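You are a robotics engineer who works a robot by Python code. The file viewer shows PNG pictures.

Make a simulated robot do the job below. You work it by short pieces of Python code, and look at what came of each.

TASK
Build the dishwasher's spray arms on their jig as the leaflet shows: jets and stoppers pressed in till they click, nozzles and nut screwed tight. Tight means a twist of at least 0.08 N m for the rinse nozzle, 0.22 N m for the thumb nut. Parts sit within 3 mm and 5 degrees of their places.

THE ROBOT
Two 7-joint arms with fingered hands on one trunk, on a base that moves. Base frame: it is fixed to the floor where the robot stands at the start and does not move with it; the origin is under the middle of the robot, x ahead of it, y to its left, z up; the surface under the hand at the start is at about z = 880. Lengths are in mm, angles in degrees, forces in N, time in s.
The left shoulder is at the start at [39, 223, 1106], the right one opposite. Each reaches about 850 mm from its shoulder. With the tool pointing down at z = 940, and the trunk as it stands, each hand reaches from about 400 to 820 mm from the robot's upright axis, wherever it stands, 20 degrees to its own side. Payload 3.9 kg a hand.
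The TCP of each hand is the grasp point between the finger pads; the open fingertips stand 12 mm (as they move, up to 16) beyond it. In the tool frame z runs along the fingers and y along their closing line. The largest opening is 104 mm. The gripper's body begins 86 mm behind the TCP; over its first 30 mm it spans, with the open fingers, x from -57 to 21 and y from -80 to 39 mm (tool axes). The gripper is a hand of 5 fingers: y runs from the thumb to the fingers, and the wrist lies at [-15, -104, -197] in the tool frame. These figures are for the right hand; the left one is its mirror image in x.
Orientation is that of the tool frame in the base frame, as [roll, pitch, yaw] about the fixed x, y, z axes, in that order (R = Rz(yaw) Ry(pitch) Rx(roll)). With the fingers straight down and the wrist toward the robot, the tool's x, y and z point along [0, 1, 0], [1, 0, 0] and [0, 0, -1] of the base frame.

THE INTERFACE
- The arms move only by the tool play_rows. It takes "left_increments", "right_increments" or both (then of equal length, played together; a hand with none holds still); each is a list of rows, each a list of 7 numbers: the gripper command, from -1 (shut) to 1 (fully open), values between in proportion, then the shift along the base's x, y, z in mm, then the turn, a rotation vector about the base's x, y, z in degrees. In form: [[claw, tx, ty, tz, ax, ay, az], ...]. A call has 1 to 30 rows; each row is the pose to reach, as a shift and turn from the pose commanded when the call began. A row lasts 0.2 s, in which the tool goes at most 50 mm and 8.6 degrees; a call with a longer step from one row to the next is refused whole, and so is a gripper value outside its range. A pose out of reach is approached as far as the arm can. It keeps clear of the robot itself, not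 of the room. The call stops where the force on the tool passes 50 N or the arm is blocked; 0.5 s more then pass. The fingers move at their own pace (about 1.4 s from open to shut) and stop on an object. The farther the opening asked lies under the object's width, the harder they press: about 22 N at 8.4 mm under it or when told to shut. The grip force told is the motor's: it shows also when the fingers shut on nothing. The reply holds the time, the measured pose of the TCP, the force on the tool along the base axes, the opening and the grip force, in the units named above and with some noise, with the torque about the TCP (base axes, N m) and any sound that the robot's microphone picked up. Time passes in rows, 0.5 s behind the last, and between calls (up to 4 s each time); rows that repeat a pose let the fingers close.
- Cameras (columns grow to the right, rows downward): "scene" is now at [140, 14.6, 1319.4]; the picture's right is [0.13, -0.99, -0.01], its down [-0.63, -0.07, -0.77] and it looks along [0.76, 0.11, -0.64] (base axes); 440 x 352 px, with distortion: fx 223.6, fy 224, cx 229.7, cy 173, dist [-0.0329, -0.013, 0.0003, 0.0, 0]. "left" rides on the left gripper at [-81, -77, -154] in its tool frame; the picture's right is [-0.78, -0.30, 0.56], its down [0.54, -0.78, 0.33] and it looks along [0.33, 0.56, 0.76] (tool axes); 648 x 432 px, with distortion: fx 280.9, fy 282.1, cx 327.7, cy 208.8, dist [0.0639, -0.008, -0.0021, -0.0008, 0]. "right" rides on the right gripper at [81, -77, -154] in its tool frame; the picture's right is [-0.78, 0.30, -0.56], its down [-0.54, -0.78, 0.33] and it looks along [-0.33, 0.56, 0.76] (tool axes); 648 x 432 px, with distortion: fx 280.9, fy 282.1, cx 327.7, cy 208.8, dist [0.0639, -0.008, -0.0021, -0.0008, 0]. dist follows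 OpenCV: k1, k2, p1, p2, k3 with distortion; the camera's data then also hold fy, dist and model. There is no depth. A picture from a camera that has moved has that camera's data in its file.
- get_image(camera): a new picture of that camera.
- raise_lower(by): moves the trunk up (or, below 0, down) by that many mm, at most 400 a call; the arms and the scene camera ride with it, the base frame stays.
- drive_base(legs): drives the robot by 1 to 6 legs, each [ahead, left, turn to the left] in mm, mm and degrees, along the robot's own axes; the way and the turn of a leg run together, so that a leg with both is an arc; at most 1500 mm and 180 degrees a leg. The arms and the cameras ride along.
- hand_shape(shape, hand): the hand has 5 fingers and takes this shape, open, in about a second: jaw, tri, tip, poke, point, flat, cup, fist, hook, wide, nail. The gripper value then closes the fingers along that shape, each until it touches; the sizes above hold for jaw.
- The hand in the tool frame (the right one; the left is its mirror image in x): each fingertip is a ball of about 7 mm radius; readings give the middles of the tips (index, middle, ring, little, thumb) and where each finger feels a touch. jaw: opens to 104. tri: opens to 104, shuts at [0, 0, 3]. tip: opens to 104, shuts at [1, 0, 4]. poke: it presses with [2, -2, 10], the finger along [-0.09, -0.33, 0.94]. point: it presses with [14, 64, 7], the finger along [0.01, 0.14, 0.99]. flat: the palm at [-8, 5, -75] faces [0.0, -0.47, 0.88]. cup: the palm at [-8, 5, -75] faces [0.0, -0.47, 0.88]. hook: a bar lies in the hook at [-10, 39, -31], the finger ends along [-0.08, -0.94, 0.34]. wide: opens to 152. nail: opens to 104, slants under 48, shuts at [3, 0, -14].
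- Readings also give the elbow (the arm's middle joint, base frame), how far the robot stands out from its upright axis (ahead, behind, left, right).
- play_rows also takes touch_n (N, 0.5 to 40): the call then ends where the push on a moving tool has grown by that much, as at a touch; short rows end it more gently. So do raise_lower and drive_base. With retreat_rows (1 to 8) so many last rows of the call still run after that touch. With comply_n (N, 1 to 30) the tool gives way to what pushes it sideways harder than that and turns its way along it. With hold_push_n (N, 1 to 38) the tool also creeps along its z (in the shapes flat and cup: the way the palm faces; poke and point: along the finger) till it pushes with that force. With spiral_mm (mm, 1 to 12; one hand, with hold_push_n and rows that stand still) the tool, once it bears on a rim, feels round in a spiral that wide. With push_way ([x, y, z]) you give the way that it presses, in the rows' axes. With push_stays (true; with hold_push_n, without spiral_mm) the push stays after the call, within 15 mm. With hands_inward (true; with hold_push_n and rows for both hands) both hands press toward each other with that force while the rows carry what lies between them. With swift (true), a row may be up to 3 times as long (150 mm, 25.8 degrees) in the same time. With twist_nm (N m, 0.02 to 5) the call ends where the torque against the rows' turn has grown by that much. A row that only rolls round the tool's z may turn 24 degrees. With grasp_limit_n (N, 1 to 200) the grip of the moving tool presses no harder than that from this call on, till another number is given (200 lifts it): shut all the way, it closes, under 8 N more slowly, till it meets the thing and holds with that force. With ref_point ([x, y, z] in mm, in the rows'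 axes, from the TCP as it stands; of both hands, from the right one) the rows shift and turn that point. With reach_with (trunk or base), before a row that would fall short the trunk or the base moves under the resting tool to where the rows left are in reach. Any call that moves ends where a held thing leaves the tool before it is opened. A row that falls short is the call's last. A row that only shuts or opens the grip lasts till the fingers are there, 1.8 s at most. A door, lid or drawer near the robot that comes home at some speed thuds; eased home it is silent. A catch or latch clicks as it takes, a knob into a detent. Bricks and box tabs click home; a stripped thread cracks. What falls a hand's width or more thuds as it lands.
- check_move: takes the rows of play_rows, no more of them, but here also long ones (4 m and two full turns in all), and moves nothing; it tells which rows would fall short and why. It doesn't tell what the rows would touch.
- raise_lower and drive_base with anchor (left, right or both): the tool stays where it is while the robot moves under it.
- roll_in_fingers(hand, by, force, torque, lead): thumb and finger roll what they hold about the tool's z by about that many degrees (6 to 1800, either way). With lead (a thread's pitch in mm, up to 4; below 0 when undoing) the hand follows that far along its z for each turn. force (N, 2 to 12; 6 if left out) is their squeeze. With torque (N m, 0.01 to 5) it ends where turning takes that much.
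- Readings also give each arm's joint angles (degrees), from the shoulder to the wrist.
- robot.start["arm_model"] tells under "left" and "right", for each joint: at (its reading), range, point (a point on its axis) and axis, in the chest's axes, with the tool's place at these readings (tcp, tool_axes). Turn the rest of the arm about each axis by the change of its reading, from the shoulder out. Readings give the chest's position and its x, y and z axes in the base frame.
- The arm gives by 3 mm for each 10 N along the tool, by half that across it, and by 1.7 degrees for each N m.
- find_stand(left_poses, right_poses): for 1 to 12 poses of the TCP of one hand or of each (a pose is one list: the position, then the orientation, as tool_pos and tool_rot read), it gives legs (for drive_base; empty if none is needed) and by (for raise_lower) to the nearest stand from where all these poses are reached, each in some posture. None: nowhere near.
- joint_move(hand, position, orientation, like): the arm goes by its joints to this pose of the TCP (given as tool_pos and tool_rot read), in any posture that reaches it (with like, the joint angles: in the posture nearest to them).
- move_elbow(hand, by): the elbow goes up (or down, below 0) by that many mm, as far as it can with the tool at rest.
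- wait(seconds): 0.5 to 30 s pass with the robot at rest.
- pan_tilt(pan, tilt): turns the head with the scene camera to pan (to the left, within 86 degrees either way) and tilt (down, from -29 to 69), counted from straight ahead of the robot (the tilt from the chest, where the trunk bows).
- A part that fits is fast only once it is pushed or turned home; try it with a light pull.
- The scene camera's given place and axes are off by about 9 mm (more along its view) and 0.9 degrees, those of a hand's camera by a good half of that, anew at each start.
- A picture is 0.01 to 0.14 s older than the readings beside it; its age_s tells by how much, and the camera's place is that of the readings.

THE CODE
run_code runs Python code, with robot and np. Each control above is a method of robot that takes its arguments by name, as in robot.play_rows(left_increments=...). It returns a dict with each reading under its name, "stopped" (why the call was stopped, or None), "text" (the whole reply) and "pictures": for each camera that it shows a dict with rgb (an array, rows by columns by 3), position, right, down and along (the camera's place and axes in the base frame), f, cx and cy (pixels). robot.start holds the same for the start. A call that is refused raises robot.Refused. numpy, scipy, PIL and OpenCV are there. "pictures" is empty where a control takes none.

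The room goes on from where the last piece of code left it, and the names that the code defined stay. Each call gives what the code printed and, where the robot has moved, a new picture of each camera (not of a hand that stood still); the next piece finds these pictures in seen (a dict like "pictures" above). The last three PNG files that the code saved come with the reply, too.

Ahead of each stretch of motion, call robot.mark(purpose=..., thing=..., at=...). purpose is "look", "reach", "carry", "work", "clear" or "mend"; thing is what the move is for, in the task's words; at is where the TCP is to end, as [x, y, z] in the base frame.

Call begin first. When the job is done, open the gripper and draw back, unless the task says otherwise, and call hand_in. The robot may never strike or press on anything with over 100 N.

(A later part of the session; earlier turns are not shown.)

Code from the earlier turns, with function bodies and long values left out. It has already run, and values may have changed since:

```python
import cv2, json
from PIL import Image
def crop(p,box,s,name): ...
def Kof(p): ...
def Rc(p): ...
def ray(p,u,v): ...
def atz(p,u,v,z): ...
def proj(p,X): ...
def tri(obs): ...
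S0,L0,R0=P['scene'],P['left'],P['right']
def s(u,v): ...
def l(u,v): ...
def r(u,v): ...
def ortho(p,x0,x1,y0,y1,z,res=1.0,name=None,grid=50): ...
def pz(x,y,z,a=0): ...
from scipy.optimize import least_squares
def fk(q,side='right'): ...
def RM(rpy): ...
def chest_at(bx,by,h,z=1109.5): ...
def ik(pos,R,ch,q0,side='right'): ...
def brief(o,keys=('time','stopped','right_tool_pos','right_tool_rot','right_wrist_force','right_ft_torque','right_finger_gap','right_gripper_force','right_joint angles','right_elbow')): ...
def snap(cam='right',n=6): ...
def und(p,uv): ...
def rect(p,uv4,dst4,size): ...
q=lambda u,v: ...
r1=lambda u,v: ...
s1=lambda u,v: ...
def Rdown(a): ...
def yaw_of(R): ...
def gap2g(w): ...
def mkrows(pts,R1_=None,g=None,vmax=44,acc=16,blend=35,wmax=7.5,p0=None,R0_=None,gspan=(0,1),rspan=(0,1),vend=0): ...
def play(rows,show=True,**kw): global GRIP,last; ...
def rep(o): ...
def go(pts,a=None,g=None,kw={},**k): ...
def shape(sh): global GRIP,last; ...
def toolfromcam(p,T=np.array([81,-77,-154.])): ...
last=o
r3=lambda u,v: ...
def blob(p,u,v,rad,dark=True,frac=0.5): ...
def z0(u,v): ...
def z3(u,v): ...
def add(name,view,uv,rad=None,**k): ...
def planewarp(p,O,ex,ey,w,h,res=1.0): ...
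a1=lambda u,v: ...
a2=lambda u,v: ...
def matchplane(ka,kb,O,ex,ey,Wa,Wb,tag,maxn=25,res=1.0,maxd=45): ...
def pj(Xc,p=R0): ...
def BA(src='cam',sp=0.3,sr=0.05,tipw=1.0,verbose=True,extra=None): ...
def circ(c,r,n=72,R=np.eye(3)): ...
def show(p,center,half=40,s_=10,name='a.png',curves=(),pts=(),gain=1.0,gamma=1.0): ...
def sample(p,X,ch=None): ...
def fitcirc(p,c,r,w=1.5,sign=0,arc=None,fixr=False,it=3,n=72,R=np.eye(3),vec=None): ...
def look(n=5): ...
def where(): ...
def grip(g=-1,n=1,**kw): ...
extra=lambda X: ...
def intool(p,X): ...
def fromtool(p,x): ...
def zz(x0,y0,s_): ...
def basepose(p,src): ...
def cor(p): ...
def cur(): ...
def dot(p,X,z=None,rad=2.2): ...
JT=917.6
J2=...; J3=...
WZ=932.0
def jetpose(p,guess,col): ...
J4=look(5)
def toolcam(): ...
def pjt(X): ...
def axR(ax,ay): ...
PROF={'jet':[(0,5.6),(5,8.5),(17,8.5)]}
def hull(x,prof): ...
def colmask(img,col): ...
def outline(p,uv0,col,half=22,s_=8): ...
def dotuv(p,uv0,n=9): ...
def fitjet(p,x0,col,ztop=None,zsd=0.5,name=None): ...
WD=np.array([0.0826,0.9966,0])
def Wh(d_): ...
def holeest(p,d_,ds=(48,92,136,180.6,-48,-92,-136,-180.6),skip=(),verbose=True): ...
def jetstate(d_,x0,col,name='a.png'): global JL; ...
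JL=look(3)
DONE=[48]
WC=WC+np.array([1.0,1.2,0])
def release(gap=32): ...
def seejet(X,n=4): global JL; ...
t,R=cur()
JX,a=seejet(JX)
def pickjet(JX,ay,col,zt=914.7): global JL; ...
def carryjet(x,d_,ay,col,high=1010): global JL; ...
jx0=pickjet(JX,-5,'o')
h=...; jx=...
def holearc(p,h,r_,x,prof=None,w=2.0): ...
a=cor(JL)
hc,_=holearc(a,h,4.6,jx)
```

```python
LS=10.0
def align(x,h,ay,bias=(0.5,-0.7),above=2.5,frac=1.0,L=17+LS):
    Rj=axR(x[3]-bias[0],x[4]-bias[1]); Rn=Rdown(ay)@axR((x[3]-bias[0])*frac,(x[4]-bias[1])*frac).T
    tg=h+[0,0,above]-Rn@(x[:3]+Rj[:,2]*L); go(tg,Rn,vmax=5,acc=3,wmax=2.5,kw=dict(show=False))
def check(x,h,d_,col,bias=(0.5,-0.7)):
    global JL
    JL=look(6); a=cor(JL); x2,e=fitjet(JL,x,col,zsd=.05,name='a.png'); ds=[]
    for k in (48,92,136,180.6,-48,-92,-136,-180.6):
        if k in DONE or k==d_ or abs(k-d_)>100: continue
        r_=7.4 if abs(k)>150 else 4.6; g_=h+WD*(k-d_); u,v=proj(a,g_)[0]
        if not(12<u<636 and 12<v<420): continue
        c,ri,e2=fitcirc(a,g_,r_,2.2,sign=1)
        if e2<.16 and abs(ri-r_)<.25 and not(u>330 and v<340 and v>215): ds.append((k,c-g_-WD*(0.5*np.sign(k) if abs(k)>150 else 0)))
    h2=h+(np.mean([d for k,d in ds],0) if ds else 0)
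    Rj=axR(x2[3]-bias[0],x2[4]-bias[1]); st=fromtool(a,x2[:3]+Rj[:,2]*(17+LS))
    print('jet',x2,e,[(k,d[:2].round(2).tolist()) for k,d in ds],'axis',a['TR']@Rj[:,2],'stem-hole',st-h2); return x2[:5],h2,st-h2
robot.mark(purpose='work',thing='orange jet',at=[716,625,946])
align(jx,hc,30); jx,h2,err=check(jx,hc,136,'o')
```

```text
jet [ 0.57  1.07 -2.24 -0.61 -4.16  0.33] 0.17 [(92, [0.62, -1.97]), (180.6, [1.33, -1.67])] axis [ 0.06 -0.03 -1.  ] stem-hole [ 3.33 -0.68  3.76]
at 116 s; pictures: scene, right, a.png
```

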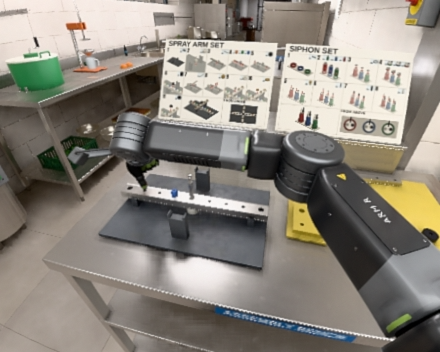

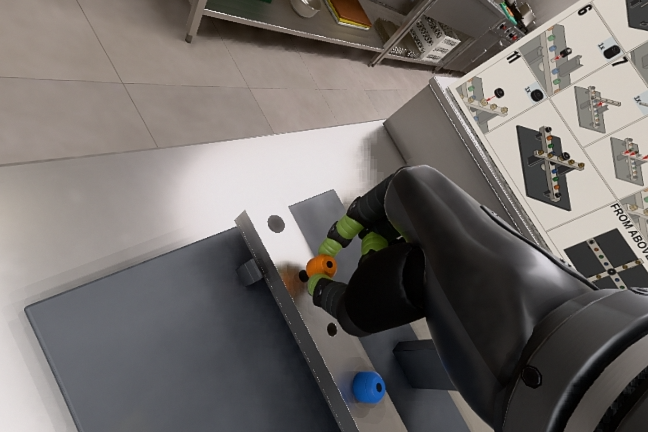

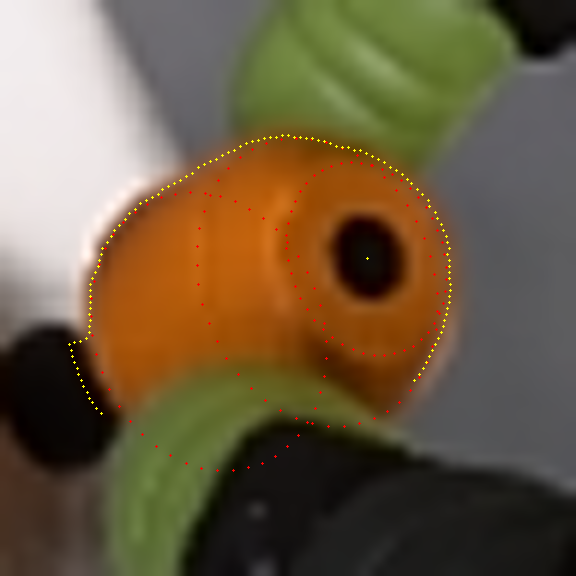

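```python
def lum(p): return p['rgb'].astype('f4')@np.array([.299,.587,.114],'f4')
def silh(x,prof,step=1.0):
    H,uv=hull(x,prof); Pp=uv[H.vertices]; Pp=np.vstack([Pp,Pp[:1]]); s_=np.r_[0,np.cumsum(np.linalg.norm(np.diff(Pp,axis=0),axis=1))]
    t=np.arange(0,s_[-1],step); Q=np.stack([np.interp(t,s_,Pp[:,j]) for j in (0,1)],1)
    N=H.equations[(Q@H.equations[:,:2].T+H.equations[:,2]).argmax(1),:2]; return Q,N
def refine(p,x,prof,du,name=None,w=1.6,zsd=.02,excl=14.0,tsd=30):
    L=lum(p); F=p['rgb'].astype('f4'); x=np.array(x[:5],float); z0=x[2]; tu=pjt(np.array(p['tips'][4]))
    for it in range(3):
        Q,N=silh(x,prof); k=np.linalg.norm(Q-tu,axis=1)>excl; Q,N=Q[k],N[k]
        ds=np.arange(-w-.5,w+.51,.1); S=Q[:,None]+ds[None,:,None]*N[:,None]
        I=cv2.remap(L,S[...,0].astype('f4'),S[...,1].astype('f4'),cv2.INTER_CUBIC); I=np.sqrt(np.clip(I,0,None)+10)*10
        G=np.abs(I[:,10:]-I[:,:-10]); j=G.argmax(1); ok=(j>0)&(j<G.shape[1]-1); E=(Q+ds[5:-5][j][:,None]*N)[ok]; wt=np.clip(G.max(1)[ok]/10,0,1)
        def f(y):
            H,_=hull(y,prof); d=(E@H.equations[:,:2].T+H.equations[:,2]).max(1)/.3
            return np.r_[wt*np.sign(d)*np.sqrt(np.log1p(d*d)),(pjt(y[:3])-du)/.05,(y[2]-z0)/zsd,y[3:]/tsd]
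        o=least_squares(f,x); x=o.x; w=max(1.0,w*.75)
    if name:
        s_=12;h=26;u0,v0=int(du[0])-h-6,int(du[1])-h+3
        im=cv2.resize(p['rgb'][v0:v0+2*h,u0:u0+2*h],None,fx=s_,fy=s_,interpolation=cv2.INTER_CUBIC); im=(255*(im/255.)**.7).astype('u1')
        tf=lambda w:tuple(int(round(k)) for k in (w-[u0,v0]+.5)*s_-.5)
        for q_ in hull(x,prof)[1]: cv2.circle(im,tf(q_),1,(255,0,0),-1)
        for q_,ww in zip(E,wt): cv2.circle(im,tf(q_),2 if ww>.6 else 1,(0,255,255),-1)
        if name!='ret': Image.fromarray(im).save(name)
        else: return x,im
    return x
ims=[]
for prof in ([(0,5.6),(5,8.5),(17,8.5)],[(0,6),(5,9),(17,9)],[(0,6),(5,8.75),(17,8.75)]):
    print(prof)
    for p_,x0 in ((J2,[2.26,-1.84,-3,0,0]),(J3,[2.3,-1.4,-3,0,0]),(JL,list(jx))):
        x_,im=refine(p_,x0,prof,dotuv(p_,pjt(x0[:3])),name='ret'); print('  ',x_); ims.append(im)
Image.fromarray(np.vstack([np.hstack(ims[:3]),np.hstack(ims[3:6])])).save('a.png')
```

```text
[(0, 5.6), (5, 8.5), (17, 8.5)]
   [ 2.3  -1.87 -3.    0.48  0.16]
   [ 2.34 -1.41 -3.    0.11 -1.31]
   [ 0.56  1.06 -2.24  1.91 -4.13]
[(0, 6), (5, 9), (17, 9)]
   [ 2.29 -1.89 -3.   -2.06 -0.39]
   [ 2.35 -1.42 -3.   -2.28 -1.22]
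   [ 0.58  1.06 -2.24 -0.32 -4.2 ]
[(0, 6), (5, 8.75), (17, 8.75)]
   [ 2.3  -1.88 -3.   -0.71 -0.59]
   [ 2.36 -1.41 -3.   -0.91 -1.38]
   [ 0.57  1.06 -2.24  0.8  -4.14]
at 116 s; pictures: a.png
```

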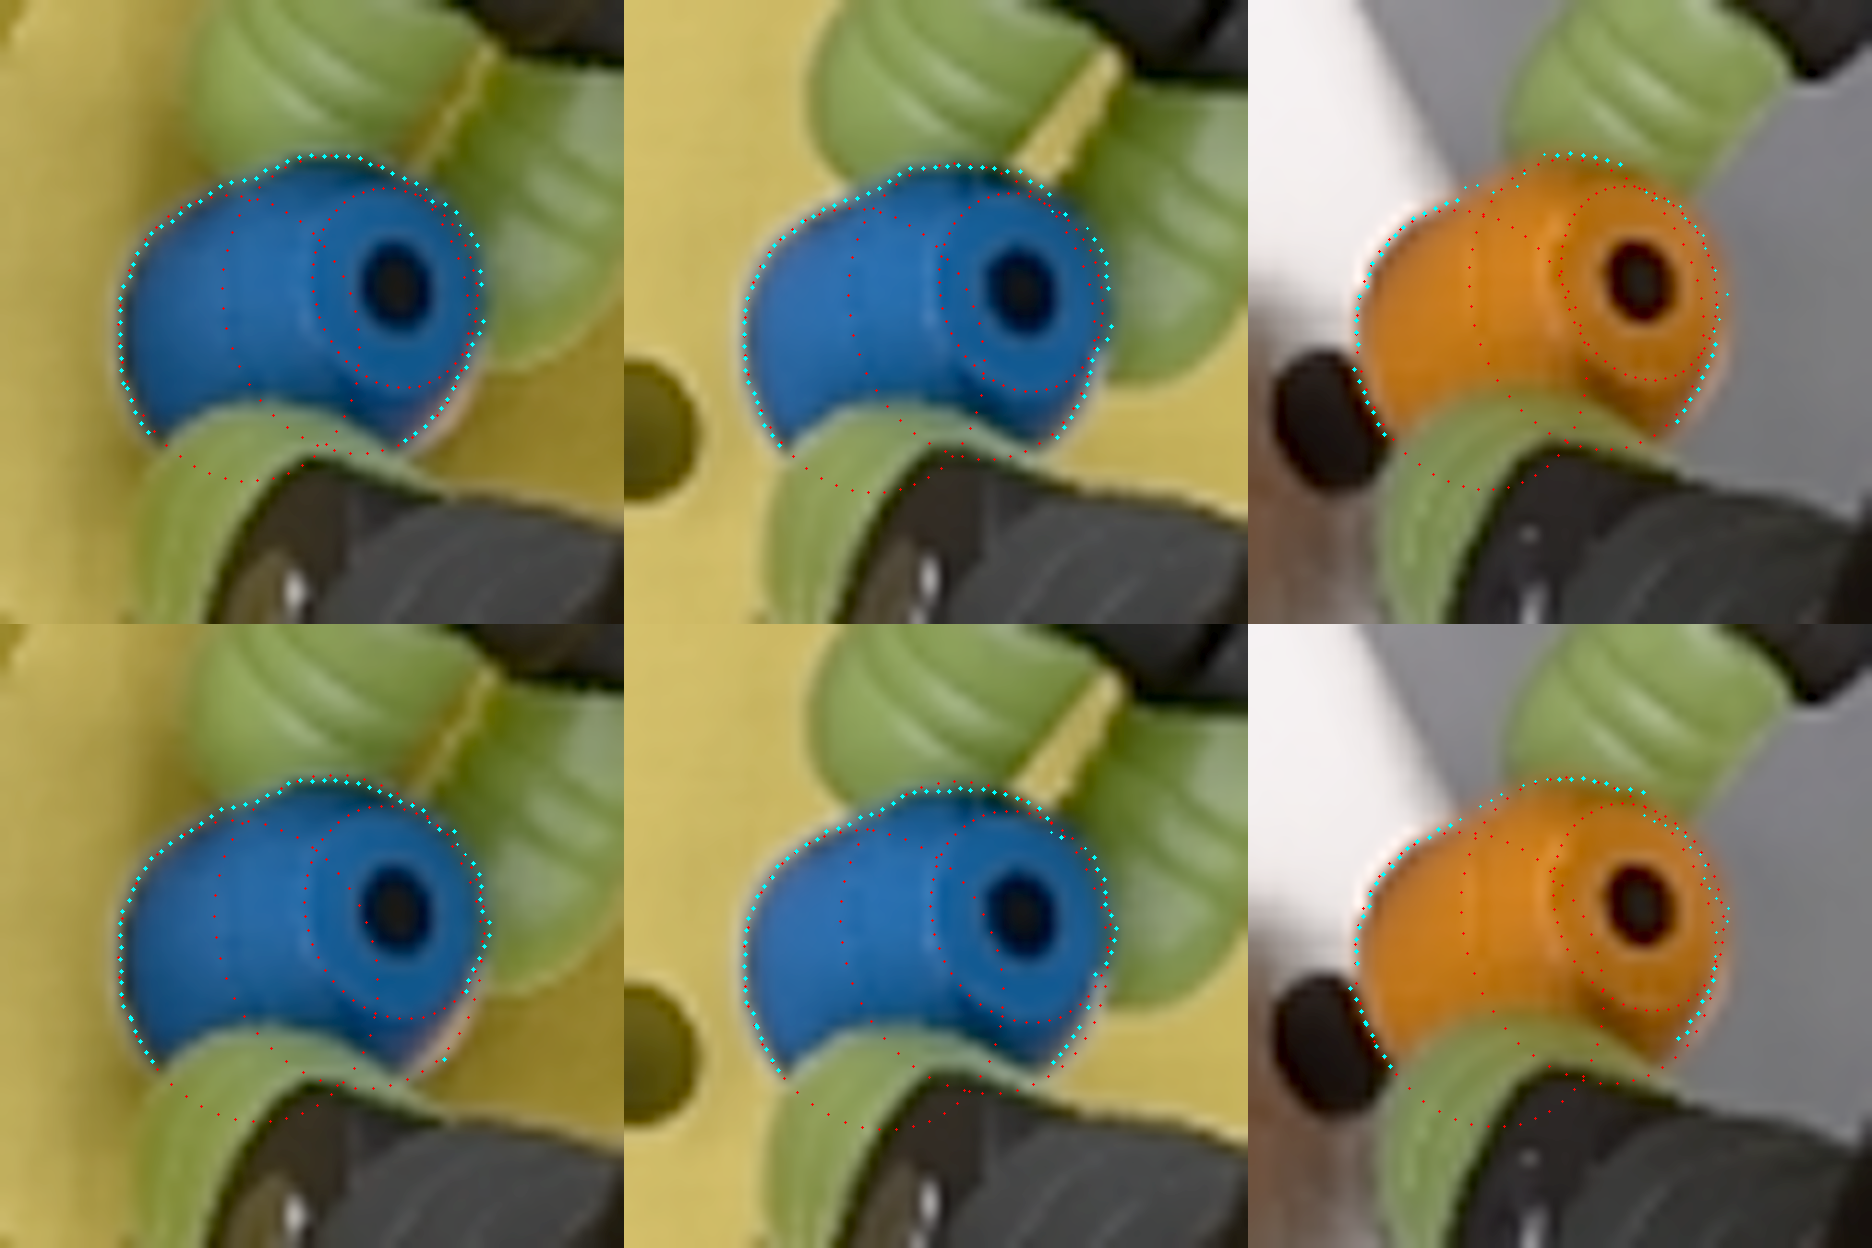

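```python
LS=8.0; JB_=(0.4,0.1)
def jetfit(p,x0,col,name='a.png'):
    x1,e=fitjet(p,list(x0[:5]),col,zsd=.02); du=dotuv(p,pjt(x1[:3]),2)
    x=refine(p,np.r_[x1[:2],x0[2],x1[3]+1.5,x1[4]],PROF['jet'],du,name=name); return x
def stemtip(a,x,L=None): return fromtool(a,x[:3]+axR(x[3]-JB_[0],x[4]-JB_[1])[:,2]*(17+(LS if L is None else L)))
a=cor(JL); jx=jetfit(JL,jx,'o'); hc,n_=holearc(a,h2,4.6,jx); print(jx,hc,n_,h2)
err=stemtip(a,jx)-hc; print(err)
def lower(err,depth,touch=4,step=1.6,pre=2):
    rows=[[-1,-err[0]*f,-err[1]*f,-f*max(0,err[2]-2.5),0,0,0] for f in np.linspace(0,1,pre+1)[1:]]
    z=rows[-1][3]
    while z>-(err[2]+depth): z-=step; rows.append([-1,-err[0],-err[1],z,0,0,0])
    return play([[float(v) for v in r_] for r_ in rows],touch_n=touch)
lower(err,LS+1)
JL=look(5); a=cor(JL); jx=jetfit(JL,jx,'o'); print(jx,'head bottom-hole',stemtip(a,jx,0)-hc)
```

```text
[ 0.56  1.06 -2.24  1.91 -4.4 ] [717.56 623.16 932.  ] 57 [717.55 623.14 932.  ]
[2.22 0.1  5.71]
time: 118.8 | tool_pos: [715.3, 621.0, 946.2] | tool_rot: [174.4, 1.8, 120.1] | wrist_force: [-0.9, 0.9, 1.4] | ft_torque: [-0.01, 0.06, 0.04] | finger_gap: 16.9 | gripper_force: 21.3 | shape: tip | fingertips: [[0.8, 13.5, 2.4], [-8.0, -1.1, -59.0], [-24.0, -3.8, -65.0], [-36.9, -5.0, -71.3], [1.1, -13.1, 0.5]] | touch: [[1.2, 9.0, 3.2], -, -, -, [1.0, -8.2, 1.7]] | joint angles: [98.2, 12.1, -88.1, 74.1, 52.6, -74.5, 65.2] | elbow: [602.4, 246.2, 1116.1] | right joints allow a turn about the tool's z of: [70.0, -90.0] | heard: snap | stopped in row 10 (right hand): the force on the tool changed by as much as was asked; the commanded pose now lies on the row's line, as far along as the tool got
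[ 0.46  1.27 -2.24  4.16 -4.12] head bottom-hole [-1.05  0.14 -0.09]
at 119 s; pictures: scene, right, a.png
```

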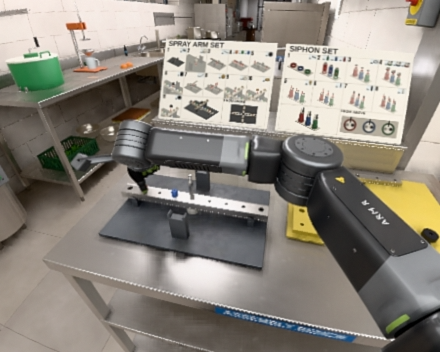

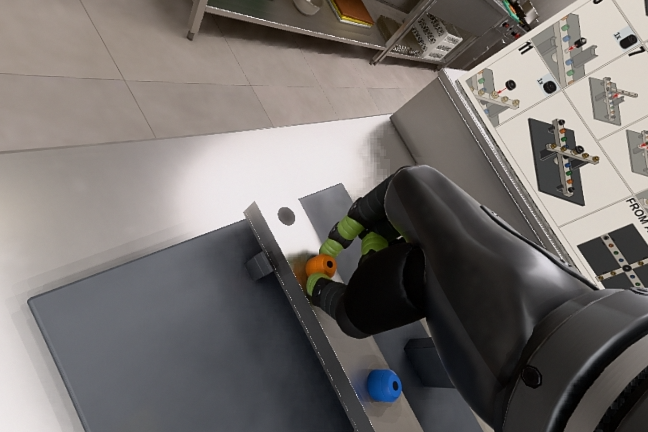

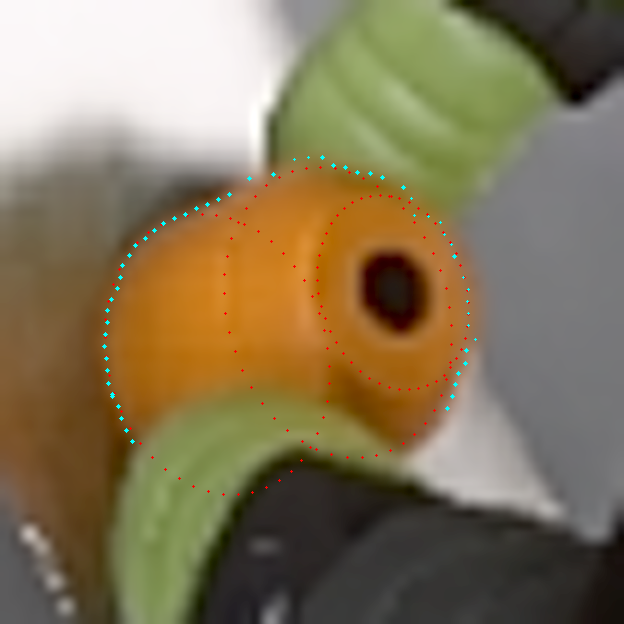

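```python
def pull(up):
    o=play([[-1,0,0,float(z),0,0,0] for z in (up*.5,up,up,up,up)],show=False); print('pull',o['right_mean force'],o['right_tool_pos'],[l for l in o['text'].split('\n') if 'heard' in l]); return o['right_mean force'][2]
fz=pull(3.6)
JL=look(3); a=cor(JL); jx=jetfit(JL,jx,'o'); print(jx,'head bottom-hole',stemtip(a,jx,0)-hc)
```

```text
pull [-1.03, -0.75, -2.46] [716.8, 620.4, 949.5] []
[ 0.5   0.88 -2.24  4.74 -4.68] head bottom-hole [-0.99 -0.75  2.49]
at 120 s; pictures: scene, a.png
```

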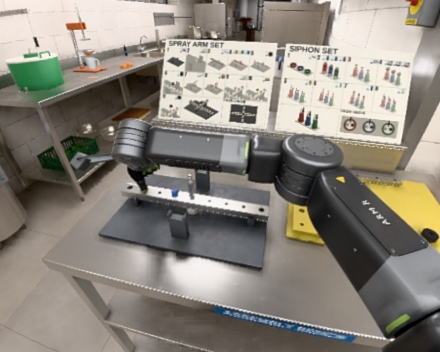

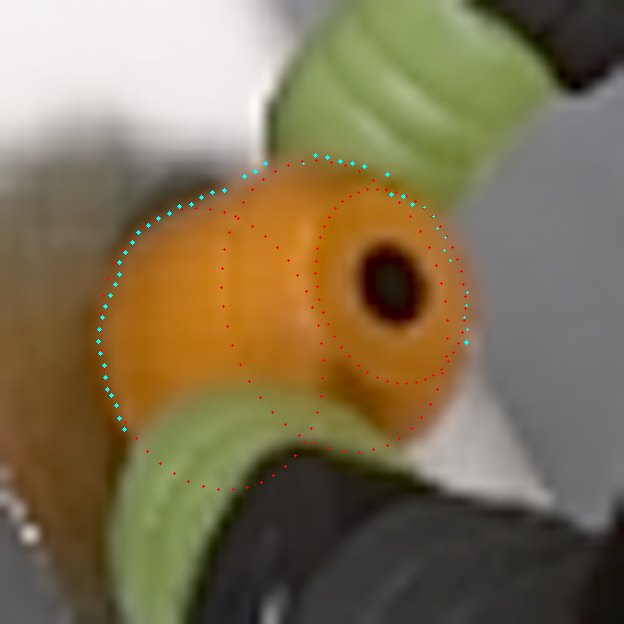

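```python
def release(down=2.6,gap=32):
    play([[-1,0,0,-down,0,0,0],[gap2g(gap-10),0,0,-down,0,0,0],[gap2g(gap),0,0,-down,0,0,0],[gap2g(gap),0,0,-down+1,0,0,0]],show=False)
def pickjet(JX,ay,col,zt=913.7):
    global JL
    tg=JX-Rdown(ay)@np.array([0.9,0,0]); tg[2]=zt
    go(tg,ay,g=gap2g(30),vmax=11,acc=7,kw=dict(show=False)); 
    c,a=seejet(JX,2); e=intool(a,c); print('tcp',a['T'],last.get('right_touch'))
    if np.linalg.norm(e[:2])>5: print('NOT THERE'); return None
    d=a['TR']@np.array([e[0]-0.6,e[1]-0.0,0])*0.8; dz=float(np.clip((zt-a['T'][2])*.6,-1,1))
    play([[gap2g(22),d[0],d[1],dz,0,0,0],[gap2g(14),d[0],d[1],dz,0,0,0]]+[[-1,d[0],d[1],dz,0,0,0]]*3,grasp_limit_n=200)
    JL=look(4); a=cor(JL); zt_=(intool(a,JX)[2]+e[2]-dz*-1)/2 if False else (intool(a,JX)[2]+e[2]+dz)/2
    x=jetfit(JL,[0.6,0,zt_,0,0],col,name='b.png'); print('in hand',x); return x
def carryjet(x,d_,ay,col):
    global JL
    h=Wh(d_); xy=h-Rdown(ay)@[x[0],x[1],0]; t,R=cur(); zh=WZ+17+x[2]+16
    if d_>0: pts=[[t[0],t[1],1048],[xy[0],xy[1],1048]]; bl=[90,60 if d_>60 else 25]
    else: pts=[[t[0],t[1],990],[xy[0],xy[1],990]]; bl=[45,20]
    go(pts+[[xy[0],xy[1],zh]],ay,blend=bl,rspan=(.15,.8))
    return measure(x,d_,col)
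def measure(x,d_,col,h=None):
    global JL
    JL=look(6); a=cor(JL); x2=jetfit(JL,x,col); h0=Wh(d_) if h is None else h; ds=[]
    for k in (48,92,136,180.6,-48,-92,-136,-180.6):
        if k in DONE or k==d_ or abs(k-d_)>140: continue
        r_=7.4 if abs(k)>150 else 4.6; g_=h0+WD*(k-d_+(0.4*np.sign(k) if abs(k)>150 else 0)); u,v=proj(a,g_)[0]
        if not(12<u<636 and 12<v<420): continue
        c,ri,e2=fitcirc(a,g_,r_,2.6,sign=1)
        if e2<.16 and abs(ri-r_)<.25 and not(u>322 and v<345 and v>215): ds.append((k,c-g_))
    hn=h0+(np.mean([d for k,d in ds],0) if ds else 0); hc,n_=holearc(a,hn,4.6,x2)
    print('jet',x2,[(k,d[:2].round(2).tolist()) for k,d in ds],'neigh',hn,'arc',hc,n_)
    h2=hn if hc is None else (hc if n_>30 else (hc+hn)/2)
    err=stemtip(a,x2)-h2; print('stem-hole',err)
    show(a,(315,272),40,10,'c.png',[circ(h2,4.6,36)],gamma=.7)
    return x2,h2,err
def tojet(JX,ay,col,fromleft):
    t,R=cur(); robot.mark(purpose='reach',thing=col+' jet',at=[float(JX[0]),float(JX[1]),914])
    if fromleft: go([[t[0],t[1],1048],[700,400,1040],[JX[0],JX[1],985],[JX[0],JX[1],936]],ay,blend=[45,100,35],rspan=(.15,.85))
    else: go([[t[0],t[1],995],[JX[0],JX[1],985],[JX[0],JX[1],936]],ay,blend=[25,35],rspan=(.15,.85))
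    c,a=seejet(JX); show(a,c,36,10,'a.png',pts=[c]); return c
DONE.append(136); WC=WC+np.array([0.4,0.3,0])
robot.mark(purpose='clear',thing='orange jet',at=[716,622,1040]); release()
JX=tojet(np.array([671,112.6,JT]),-10,'green',True)
jx0=pickjet(JX,-10,'g')
```

```text
time: 126.4 | tool_pos: [670.8, 114.5, 936.9] | tool_rot: [-180.0, -0.4, 79.9] | wrist_force: [0.6, -0.3, 0.0] | ft_torque: [0.01, -0.02, 0.04] | finger_gap: 35.7 | gripper_force: 0.1 | shape: tip | fingertips: [[1.4, 23.2, 3.7], [-7.3, -3.9, -47.3], [-25.3, -7.1, -54.8], [-35.7, -8.1, -62.8], [-0.5, -23.9, 2.9]] | joint angles: [95.6, 95.6, -82.0, 136.5, 59.3, -88.4, 79.7] | elbow: [446.7, -160.5, 1102.3] | right joints allow a turn about the tool's z of: [90.0, -240.0]
jet at [672.01 112.9  917.6 ] in tool [-1.41  1.4  19.39]
jet at [671.71 112.72 917.6 ] in tool [ 0.8   0.61 -3.45]
tcp [670.99 112.04 914.15] [[3.7, 24.8, 12.6], None, None, None, None]
time: 129.4 | tool_pos: [672.3, 112.8, 913.4] | tool_rot: [179.8, 0.0, 79.8] | wrist_force: [0.4, 0.6, 2.0] | mean force: [0.42, -0.05, 1.43] | ft_torque: [-0.01, -0.02, 0.01] | finger_gap: 16.7 | gripper_force: 22.2 | shape: tip | fingertips: [[1.0, 12.2, 2.7], [-7.7, -3.3, -58.3], [-24.0, -6.1, -63.8], [-37.5, -6.3, -70.0], [0.3, -15.4, 1.5]] | touch: [[0.9, 8.2, 3.2], -, -, -, [-0.3, -10.0, 2.1]] | joint angles: [92.5, 96.1, -84.6, 136.7, 55.0, -85.0, 81.6] | elbow: [445.2, -158.1, 1105.8] | right joints allow a turn about the tool's z of: [90.0, -240.0]
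in hand [ 0.83 -0.75 -4.11  1.07  0.06]
at 129 s; pictures: scene, right, a.png, b.png
```

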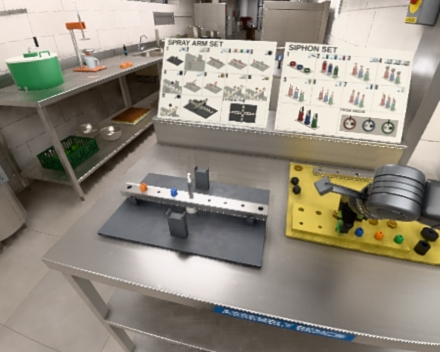

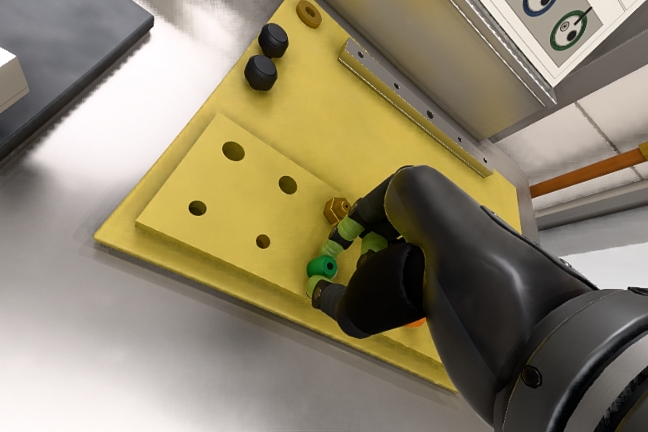

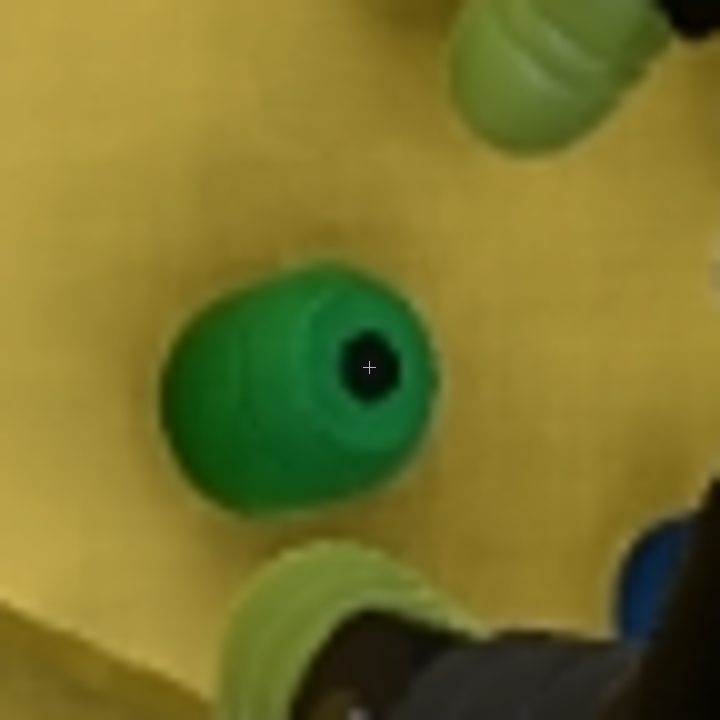

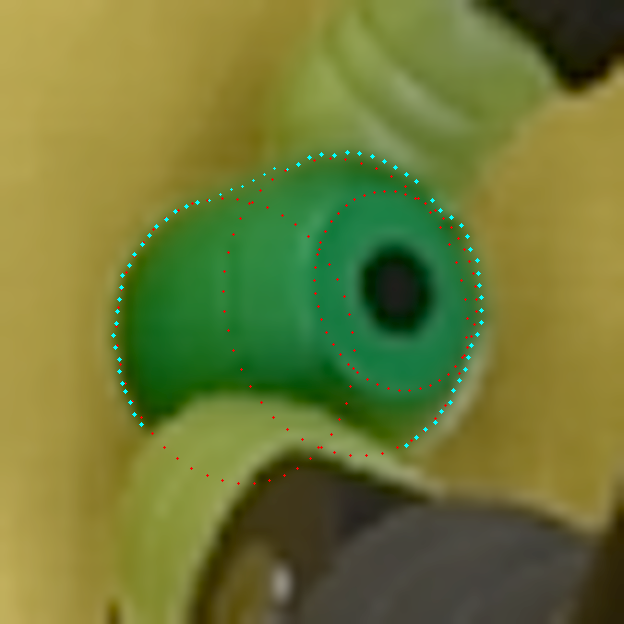

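```python
robot.mark(purpose='carry',thing='green jet',at=[712,580,945])
jx,hc,err=carryjet(jx0,92,35,'g')
```

```text
time: 133.9 | tool_pos: [713.4, 579.4, 961.8] | tool_rot: [-179.7, 0.1, 125.2] | wrist_force: [0.6, -0.1, 0.0] | ft_torque: [-0.04, 0.02, -0.02] | finger_gap: 16.6 | gripper_force: 21.9 | shape: tip | fingertips: [[1.0, 12.2, 2.7], [-9.0, -3.2, -58.5], [-24.6, -3.8, -65.5], [-37.9, -5.5, -71.0], [-0.2, -14.6, 1.4]] | touch: [[0.8, 7.5, 2.4], -, -, -, [-0.2, -10.2, 1.9]] | joint angles: [98.6, 19.7, -83.6, 79.7, 61.0, -76.2, 56.2] | elbow: [618.6, 205.1, 1118.5] | right joints allow a turn about the tool's z of: [90.0, -90.0]
jet [ 0.88 -0.65 -4.11 -1.32  3.94] [(180.6, [-0.44, -0.71])] neigh [712.41 579.18 932.  ] arc [711.8  578.84 932.  ] 48
stem-hole [2.05 1.13 8.43]
at 134 s; pictures: scene, right, a.png, c.png
```

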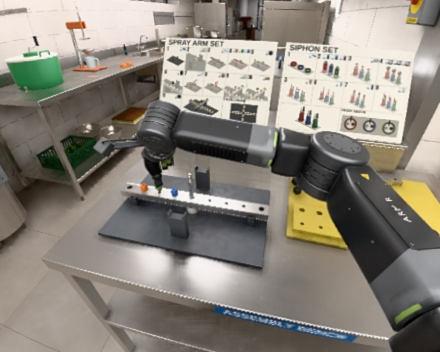

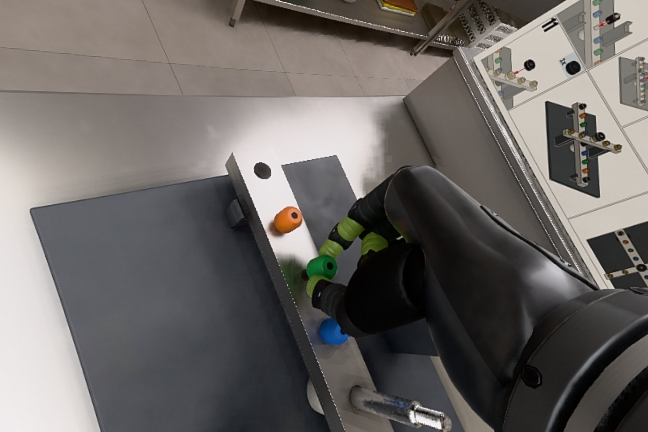

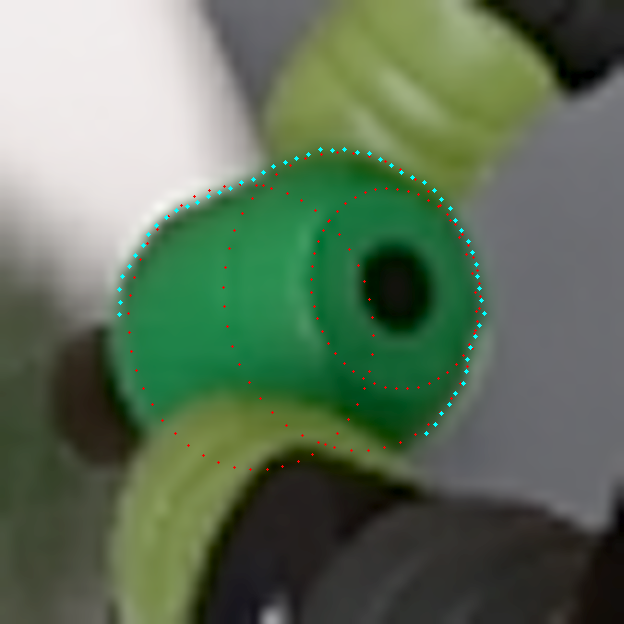

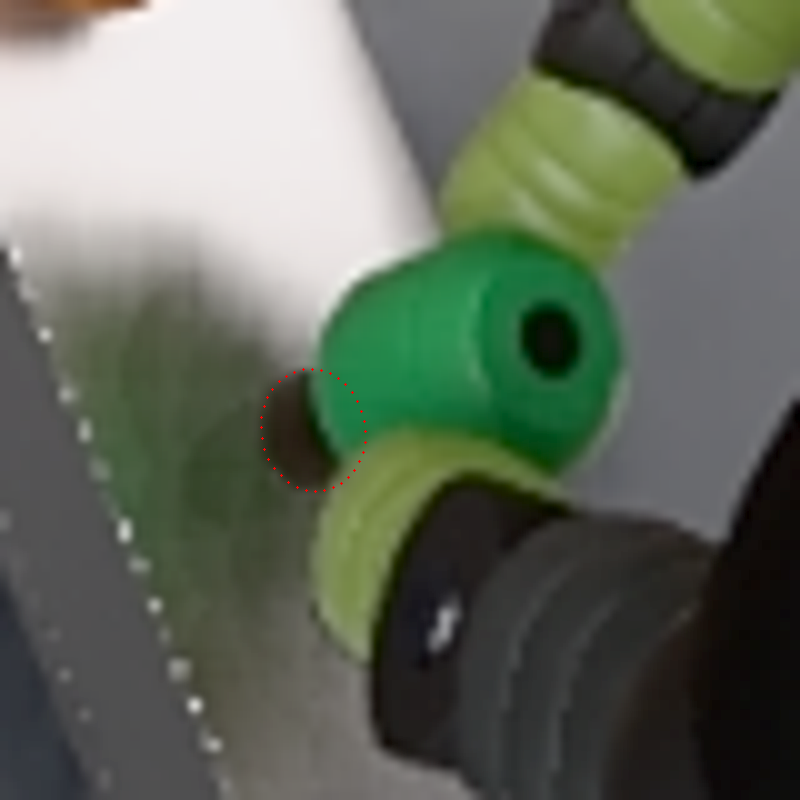

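```python
def edgescore(p,x,prof,excl=14.0):
    L=lum(p); Q,N=silh(x,prof); tu=pjt(np.array(p['tips'][4])); k=(np.linalg.norm(Q-tu,axis=1)>excl)&(N[:,0]<0); Q,N=Q[k],N[k]
    g=lambda S:np.sqrt(np.clip(cv2.remap(L,S[None,:,0].astype('f4'),S[None,:,1].astype('f4'),cv2.INTER_CUBIC)[0],0,None)+10)*10
    return float(np.mean(np.clip(np.abs(g(Q+.5*N)-g(Q-.5*N)),0,15)))
def jetfit(p,x0,col,name='a.png'):
    du=dotuv(p,pjt(np.array(x0[:3])),6); c=[]
    t,R=toolcam(); n=und(R0,[du])[0]; d=R@np.r_[n,1]; top_=t+d*(x0[2]-t[2])/d[2]
    for dx,dy in ((0,0),(3,0),(-3,0),(0,4),(0,-4)):
        x=refine(p,np.r_[top_,x0[3]+dx,x0[4]+dy],PROF['jet'],du); c.append((edgescore(p,x,PROF['jet']),x))
    x=max(c,key=lambda k:k[0])[1]
    return refine(p,x,PROF['jet'],du,name=name,w=1.0)
a=cor(JL); jx=jetfit(JL,jx0,'g'); err=stemtip(a,jx)-hc; print(jx,err)
```

```text
[ 0.89 -0.65 -4.11 -1.76  3.92] [2.14 0.97 8.43]
at 134 s; pictures: a.png
```

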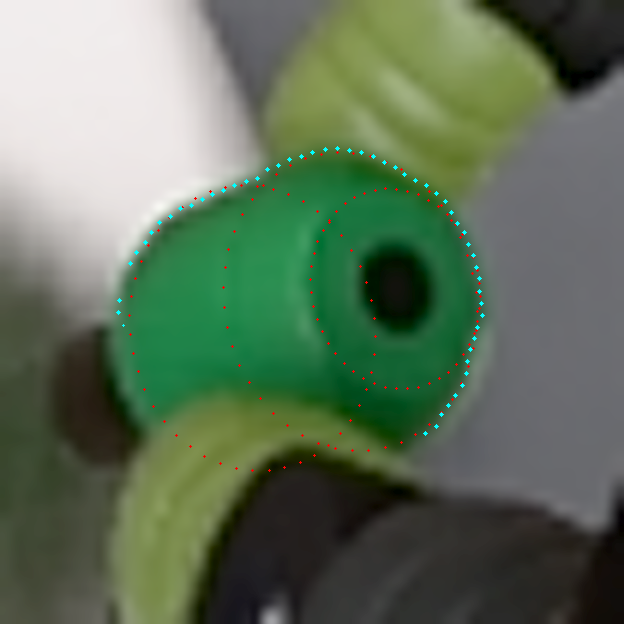

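```python
def ontoolray(du,z):
    t,R=toolcam(); n=und(R0,[du])[0]; d=R@np.r_[n,1]; return t+d*(z-t[2])/d[2]
def ringscore(p,x,h,r_,arc=(-115,35),excl=13.5):
    R=axR(x[3],x[4]); t=np.radians(np.linspace(arc[0],arc[1],50)); D=np.stack([np.cos(t),np.sin(t),0*t],1)@R.T; c=x[:3]+R[:,2]*h
    Q=pjt(c+D*r_); N=pjt(c+D*(r_+.1))-Q; T_=np.gradient(Q,axis=0); N2=np.stack([T_[:,1],-T_[:,0]],1); N2*=np.sign((N2*N).sum(1))[:,None]; N2/=np.linalg.norm(N2,axis=1)[:,None]
    k=np.linalg.norm(Q-p['_tu'],axis=1)>excl
    g=lambda S:cv2.remap(p['_L'],S[None,:,0].astype('f4'),S[None,:,1].astype('f4'),cv2.INTER_CUBIC)[0]
    G=np.stack([np.abs(g(Q+(s_+.5)*N2)-g(Q+(s_-.5)*N2)) for s_ in (-2,-1.5,-1,-.5,0,.5,1,1.5,2)])
    return float(np.mean((G[4]/(G.max(0)+6))[k]))
def gridfit(p,top_,x0,h,r_,rng=8,**k):
    p['_L']=lum(p); p['_tu']=pjt(np.array(p['tips'][4])); best=(x0[3],x0[4])
    for st,rg in ((1.,rng),(.25,1.)):
        cs=[(ringscore(p,np.r_[top_,ax,ay],h,r_,**k)-0.0004*((ax-x0[3])**2+(ay-x0[4])**2),ax,ay) for ax in best[0]+np.arange(-rg,rg+.01,st) for ay in best[1]+np.arange(-rg,rg+.01,st)]
        sc,*best=max(cs)
    return np.r_[top_,best],sc
def drawfit(p,x,prof,name,h=26,s_=11):
    du=pjt(x[:3]); u0,v0=int(du[0])-h-6,int(du[1])-h+3
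    im=cv2.resize(p['rgb'][v0:v0+2*h,u0:u0+2*h],None,fx=s_,fy=s_,interpolation=cv2.INTER_CUBIC); im=(255*(im/255.)**.7).astype('u1')
    for q_ in list(hull(x,prof)[1])+[du]: cv2.circle(im,tuple(int(round(k)) for k in (q_-[u0,v0]+.5)*s_-.5),1,(255,0,0),-1)
    if name: Image.fromarray(im).save(name)
    return im
def jetfit(p,x0,col,name='a.png'):
    du=dotuv(p,pjt(np.array(x0[:3])),6); x,sc=gridfit(p,ontoolray(du,x0[2]),x0,17,8.5); drawfit(p,x,PROF['jet'],name); return x
print(jetfit(J2,[2.26,-1.84,-3,0,0],'b',None),jetfit(J3,[2.26,-1.4,-3,0,0],'b',None),jetfit(J4,[5,4.5,-3,-3,-5],'b',None))
jx=jetfit(JL,jx0,'g'); err=stemtip(a,jx)-hc; print(jx,err)
```

```text
[ 2.3  -1.89 -3.    0.5  -1.5 ] [ 2.36 -1.42 -3.    0.   -2.5 ] [ 5.15  4.45 -3.   -4.5  -8.75]
[ 0.89 -0.67 -4.11  1.82 -2.19] [-0.95  0.71  8.4 ]
at 134 s; pictures: a.png
```

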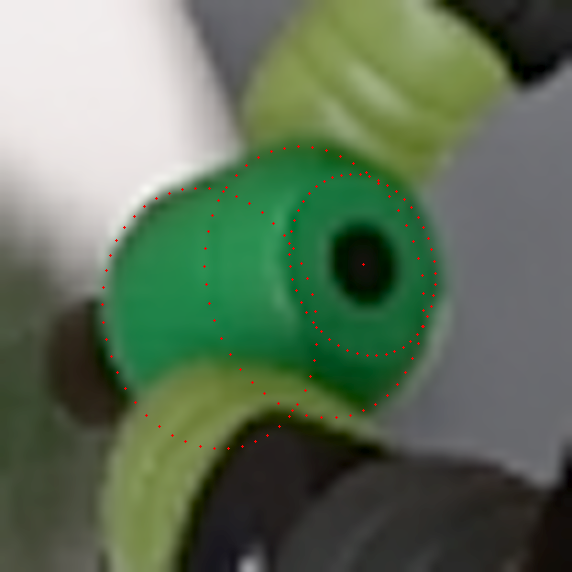

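```python
JB_=(0.5,-1.5); err=stemtip(a,jx)-hc; print(err)
def heard(o): return [l for l in o['text'].split('\n') if 'heard' in l]
robot.mark(purpose='work',thing='green jet',at=[712,579,945])
o=lower(err,LS+6,touch=7)
JL=look(4); a=cor(JL); jx=jetfit(JL,jx,'g'); print(jx,'head bottom-hole',stemtip(a,jx,0)-hc)
```

```text
[-0.36  1.07  8.37]
time: 137.0 | tool_pos: [714.5, 578.5, 945.1] | tool_rot: [179.9, 0.1, 125.1] | wrist_force: [-0.7, 0.1, 0.6] | ft_torque: [-0.06, 0.01, -0.02] | finger_gap: 16.7 | gripper_force: 22.2 | shape: tip | fingertips: [[1.0, 12.2, 2.7], [-8.5, -1.7, -58.7], [-24.6, -3.8, -65.5], [-37.9, -5.5, -71.0], [0.9, -14.3, 1.8]] | touch: [[0.9, 8.7, 2.8], -, -, -, [0.8, -9.7, 1.9]] | joint angles: [96.9, 20.1, -84.0, 80.5, 59.2, -75.1, 57.1] | elbow: [615.5, 203.3, 1110.1] | right joints allow a turn about the tool's z of: [90.0, -90.0] | heard: snap | stopped in row 13 (right hand): the force on the tool changed by as much as was asked; the commanded pose now lies on the row's line, as far along as the tool got
[ 1.24 -0.72 -4.11  2.82 -0.19] head bottom-hole [ 0.77  0.73 -0.47]
at 137 s; pictures: scene, right, a.png
```

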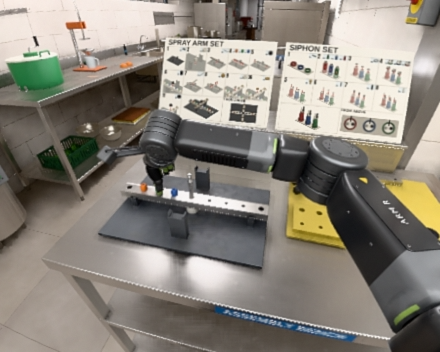

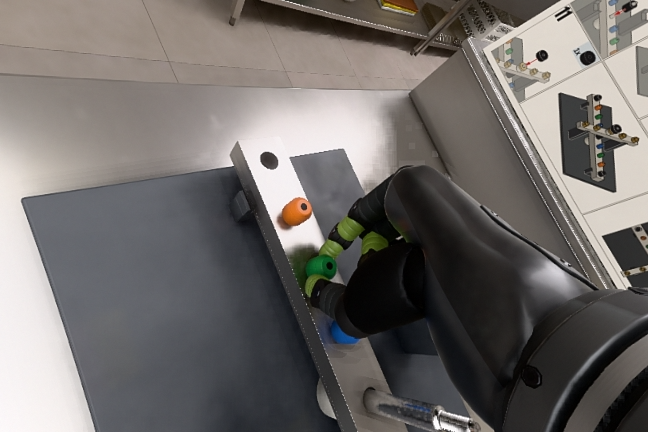

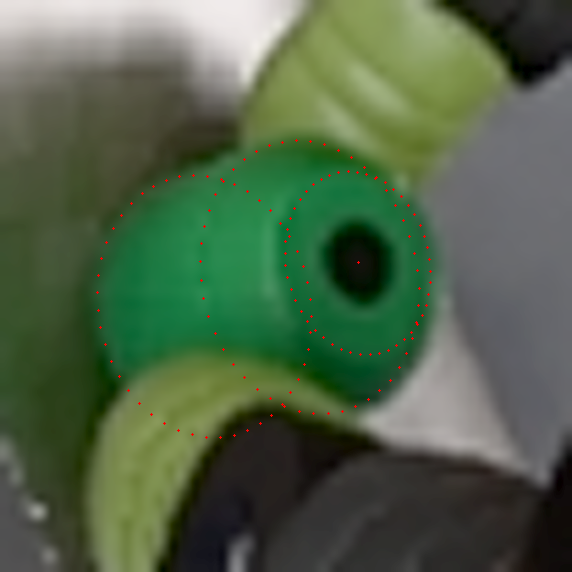

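```python
fz=pull(3.0)
if fz<-1.2:
    DONE.append(92); robot.mark(purpose='clear',thing='green jet',at=[713,579,1040]); release(2.2)
    JX=tojet(np.array([666.3,68.0,JT]),-15,'blue',True)
    jx0=pickjet(JX,-15,'b',914.2)
    if jx0 is not None and last['right_finger_gap']>12:
        robot.mark(purpose='carry',thing='blue jet',at=[701,440,945])
        jx,hc,err=carryjet(jx0,-48,10,'b')
```

```text
pull [0.17, -0.6, -2.13] [713.8, 578.4, 946.1] []
time: 144.4 | tool_pos: [667.0, 68.3, 935.0] | tool_rot: [180.0, -0.3, 75.4] | wrist_force: [-0.1, 0.5, -0.4] | ft_torque: [-0.01, 0.03, 0.01] | finger_gap: 31.3 | gripper_force: 0.1 | shape: tip | fingertips: [[-0.2, 24.5, 4.6], [-8.9, -4.1, -47.7], [-25.1, -7.2, -54.7], [-36.0, -8.1, -62.7], [-0.8, -23.8, 3.1]] | joint angles: [100.5, 103.3, -87.4, 136.1, 58.5, -86.7, 76.4] | elbow: [404.1, -177.4, 1101.4] | right joints allow a turn about the tool's z of: [40.0, -180.0]
jet at [665.52  69.27 917.6 ] in tool [ 0.83 -1.68 16.84]
jet at [666.41  67.97 917.6 ] in tool [ 0.94  0.31 -1.29]
tcp [665.87  67.14 916.31] None
time: 147.7 | tool_pos: [667.0, 68.0, 916.8] | tool_rot: [179.8, 0.1, 74.8] | wrist_force: [-0.2, 0.0, -0.4] | mean force: [0.15, 0.11, 0.0] | ft_torque: [-0.01, -0.01, -0.01] | finger_gap: 14.1 | gripper_force: 21.8 | shape: tip | fingertips: [[2.0, 13.5, 3.7], [-9.1, -2.8, -58.5], [-25.1, -5.6, -63.2], [-37.2, -5.3, -69.8], [-0.8, -13.2, 1.6]] | touch: [[1.4, 9.8, 2.9], -, -, -, [0.5, -7.2, 1.6]] | joint angles: [98.1, 103.1, -89.9, 136.7, 54.8, -84.6, 79.2] | elbow: [407.4, -176.9, 1102.4] | right joints allow a turn about the tool's z of: [40.0, -240.0]
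in hand [ 0.05  1.24 -2.04  3.   -4.  ]
time: 151.4 | tool_pos: [701.5, 441.9, 961.9] | tool_rot: [-179.8, 0.1, 99.8] | wrist_force: [0.3, -0.3, -0.4] | ft_torque: [0.03, 0.01, -0.02] | finger_gap: 14.2 | gripper_force: 21.7 | shape: tip | fingertips: [[2.0, 13.5, 3.7], [-9.5, -1.4, -57.8], [-24.7, -5.0, -64.3], [-38.1, -3.8, -70.5], [1.4, -13.2, 2.6]] | touch: [[1.5, 8.9, 3.5], -, -, -, [1.3, -8.2, 1.7]] | joint angles: [98.6, 36.8, -83.3, 105.0, 57.5, -95.0, 84.1] | elbow: [625.8, 107.3, 1115.5] | right joints allow a turn about the tool's z of: [120.0, -170.0]
jet [ 0.23  1.23 -2.04  3.   -6.25] [(-136, [-0.9, -0.57]), (-180.6, [-1.24, -0.7])] neigh [700.22 439.73 932.  ] arc [700.77 440.26 932.  ] 25
stem-hole [-0.8   2.47  6.63]
at 151 s; pictures: scene, right, b.png, a.png, c.png
```

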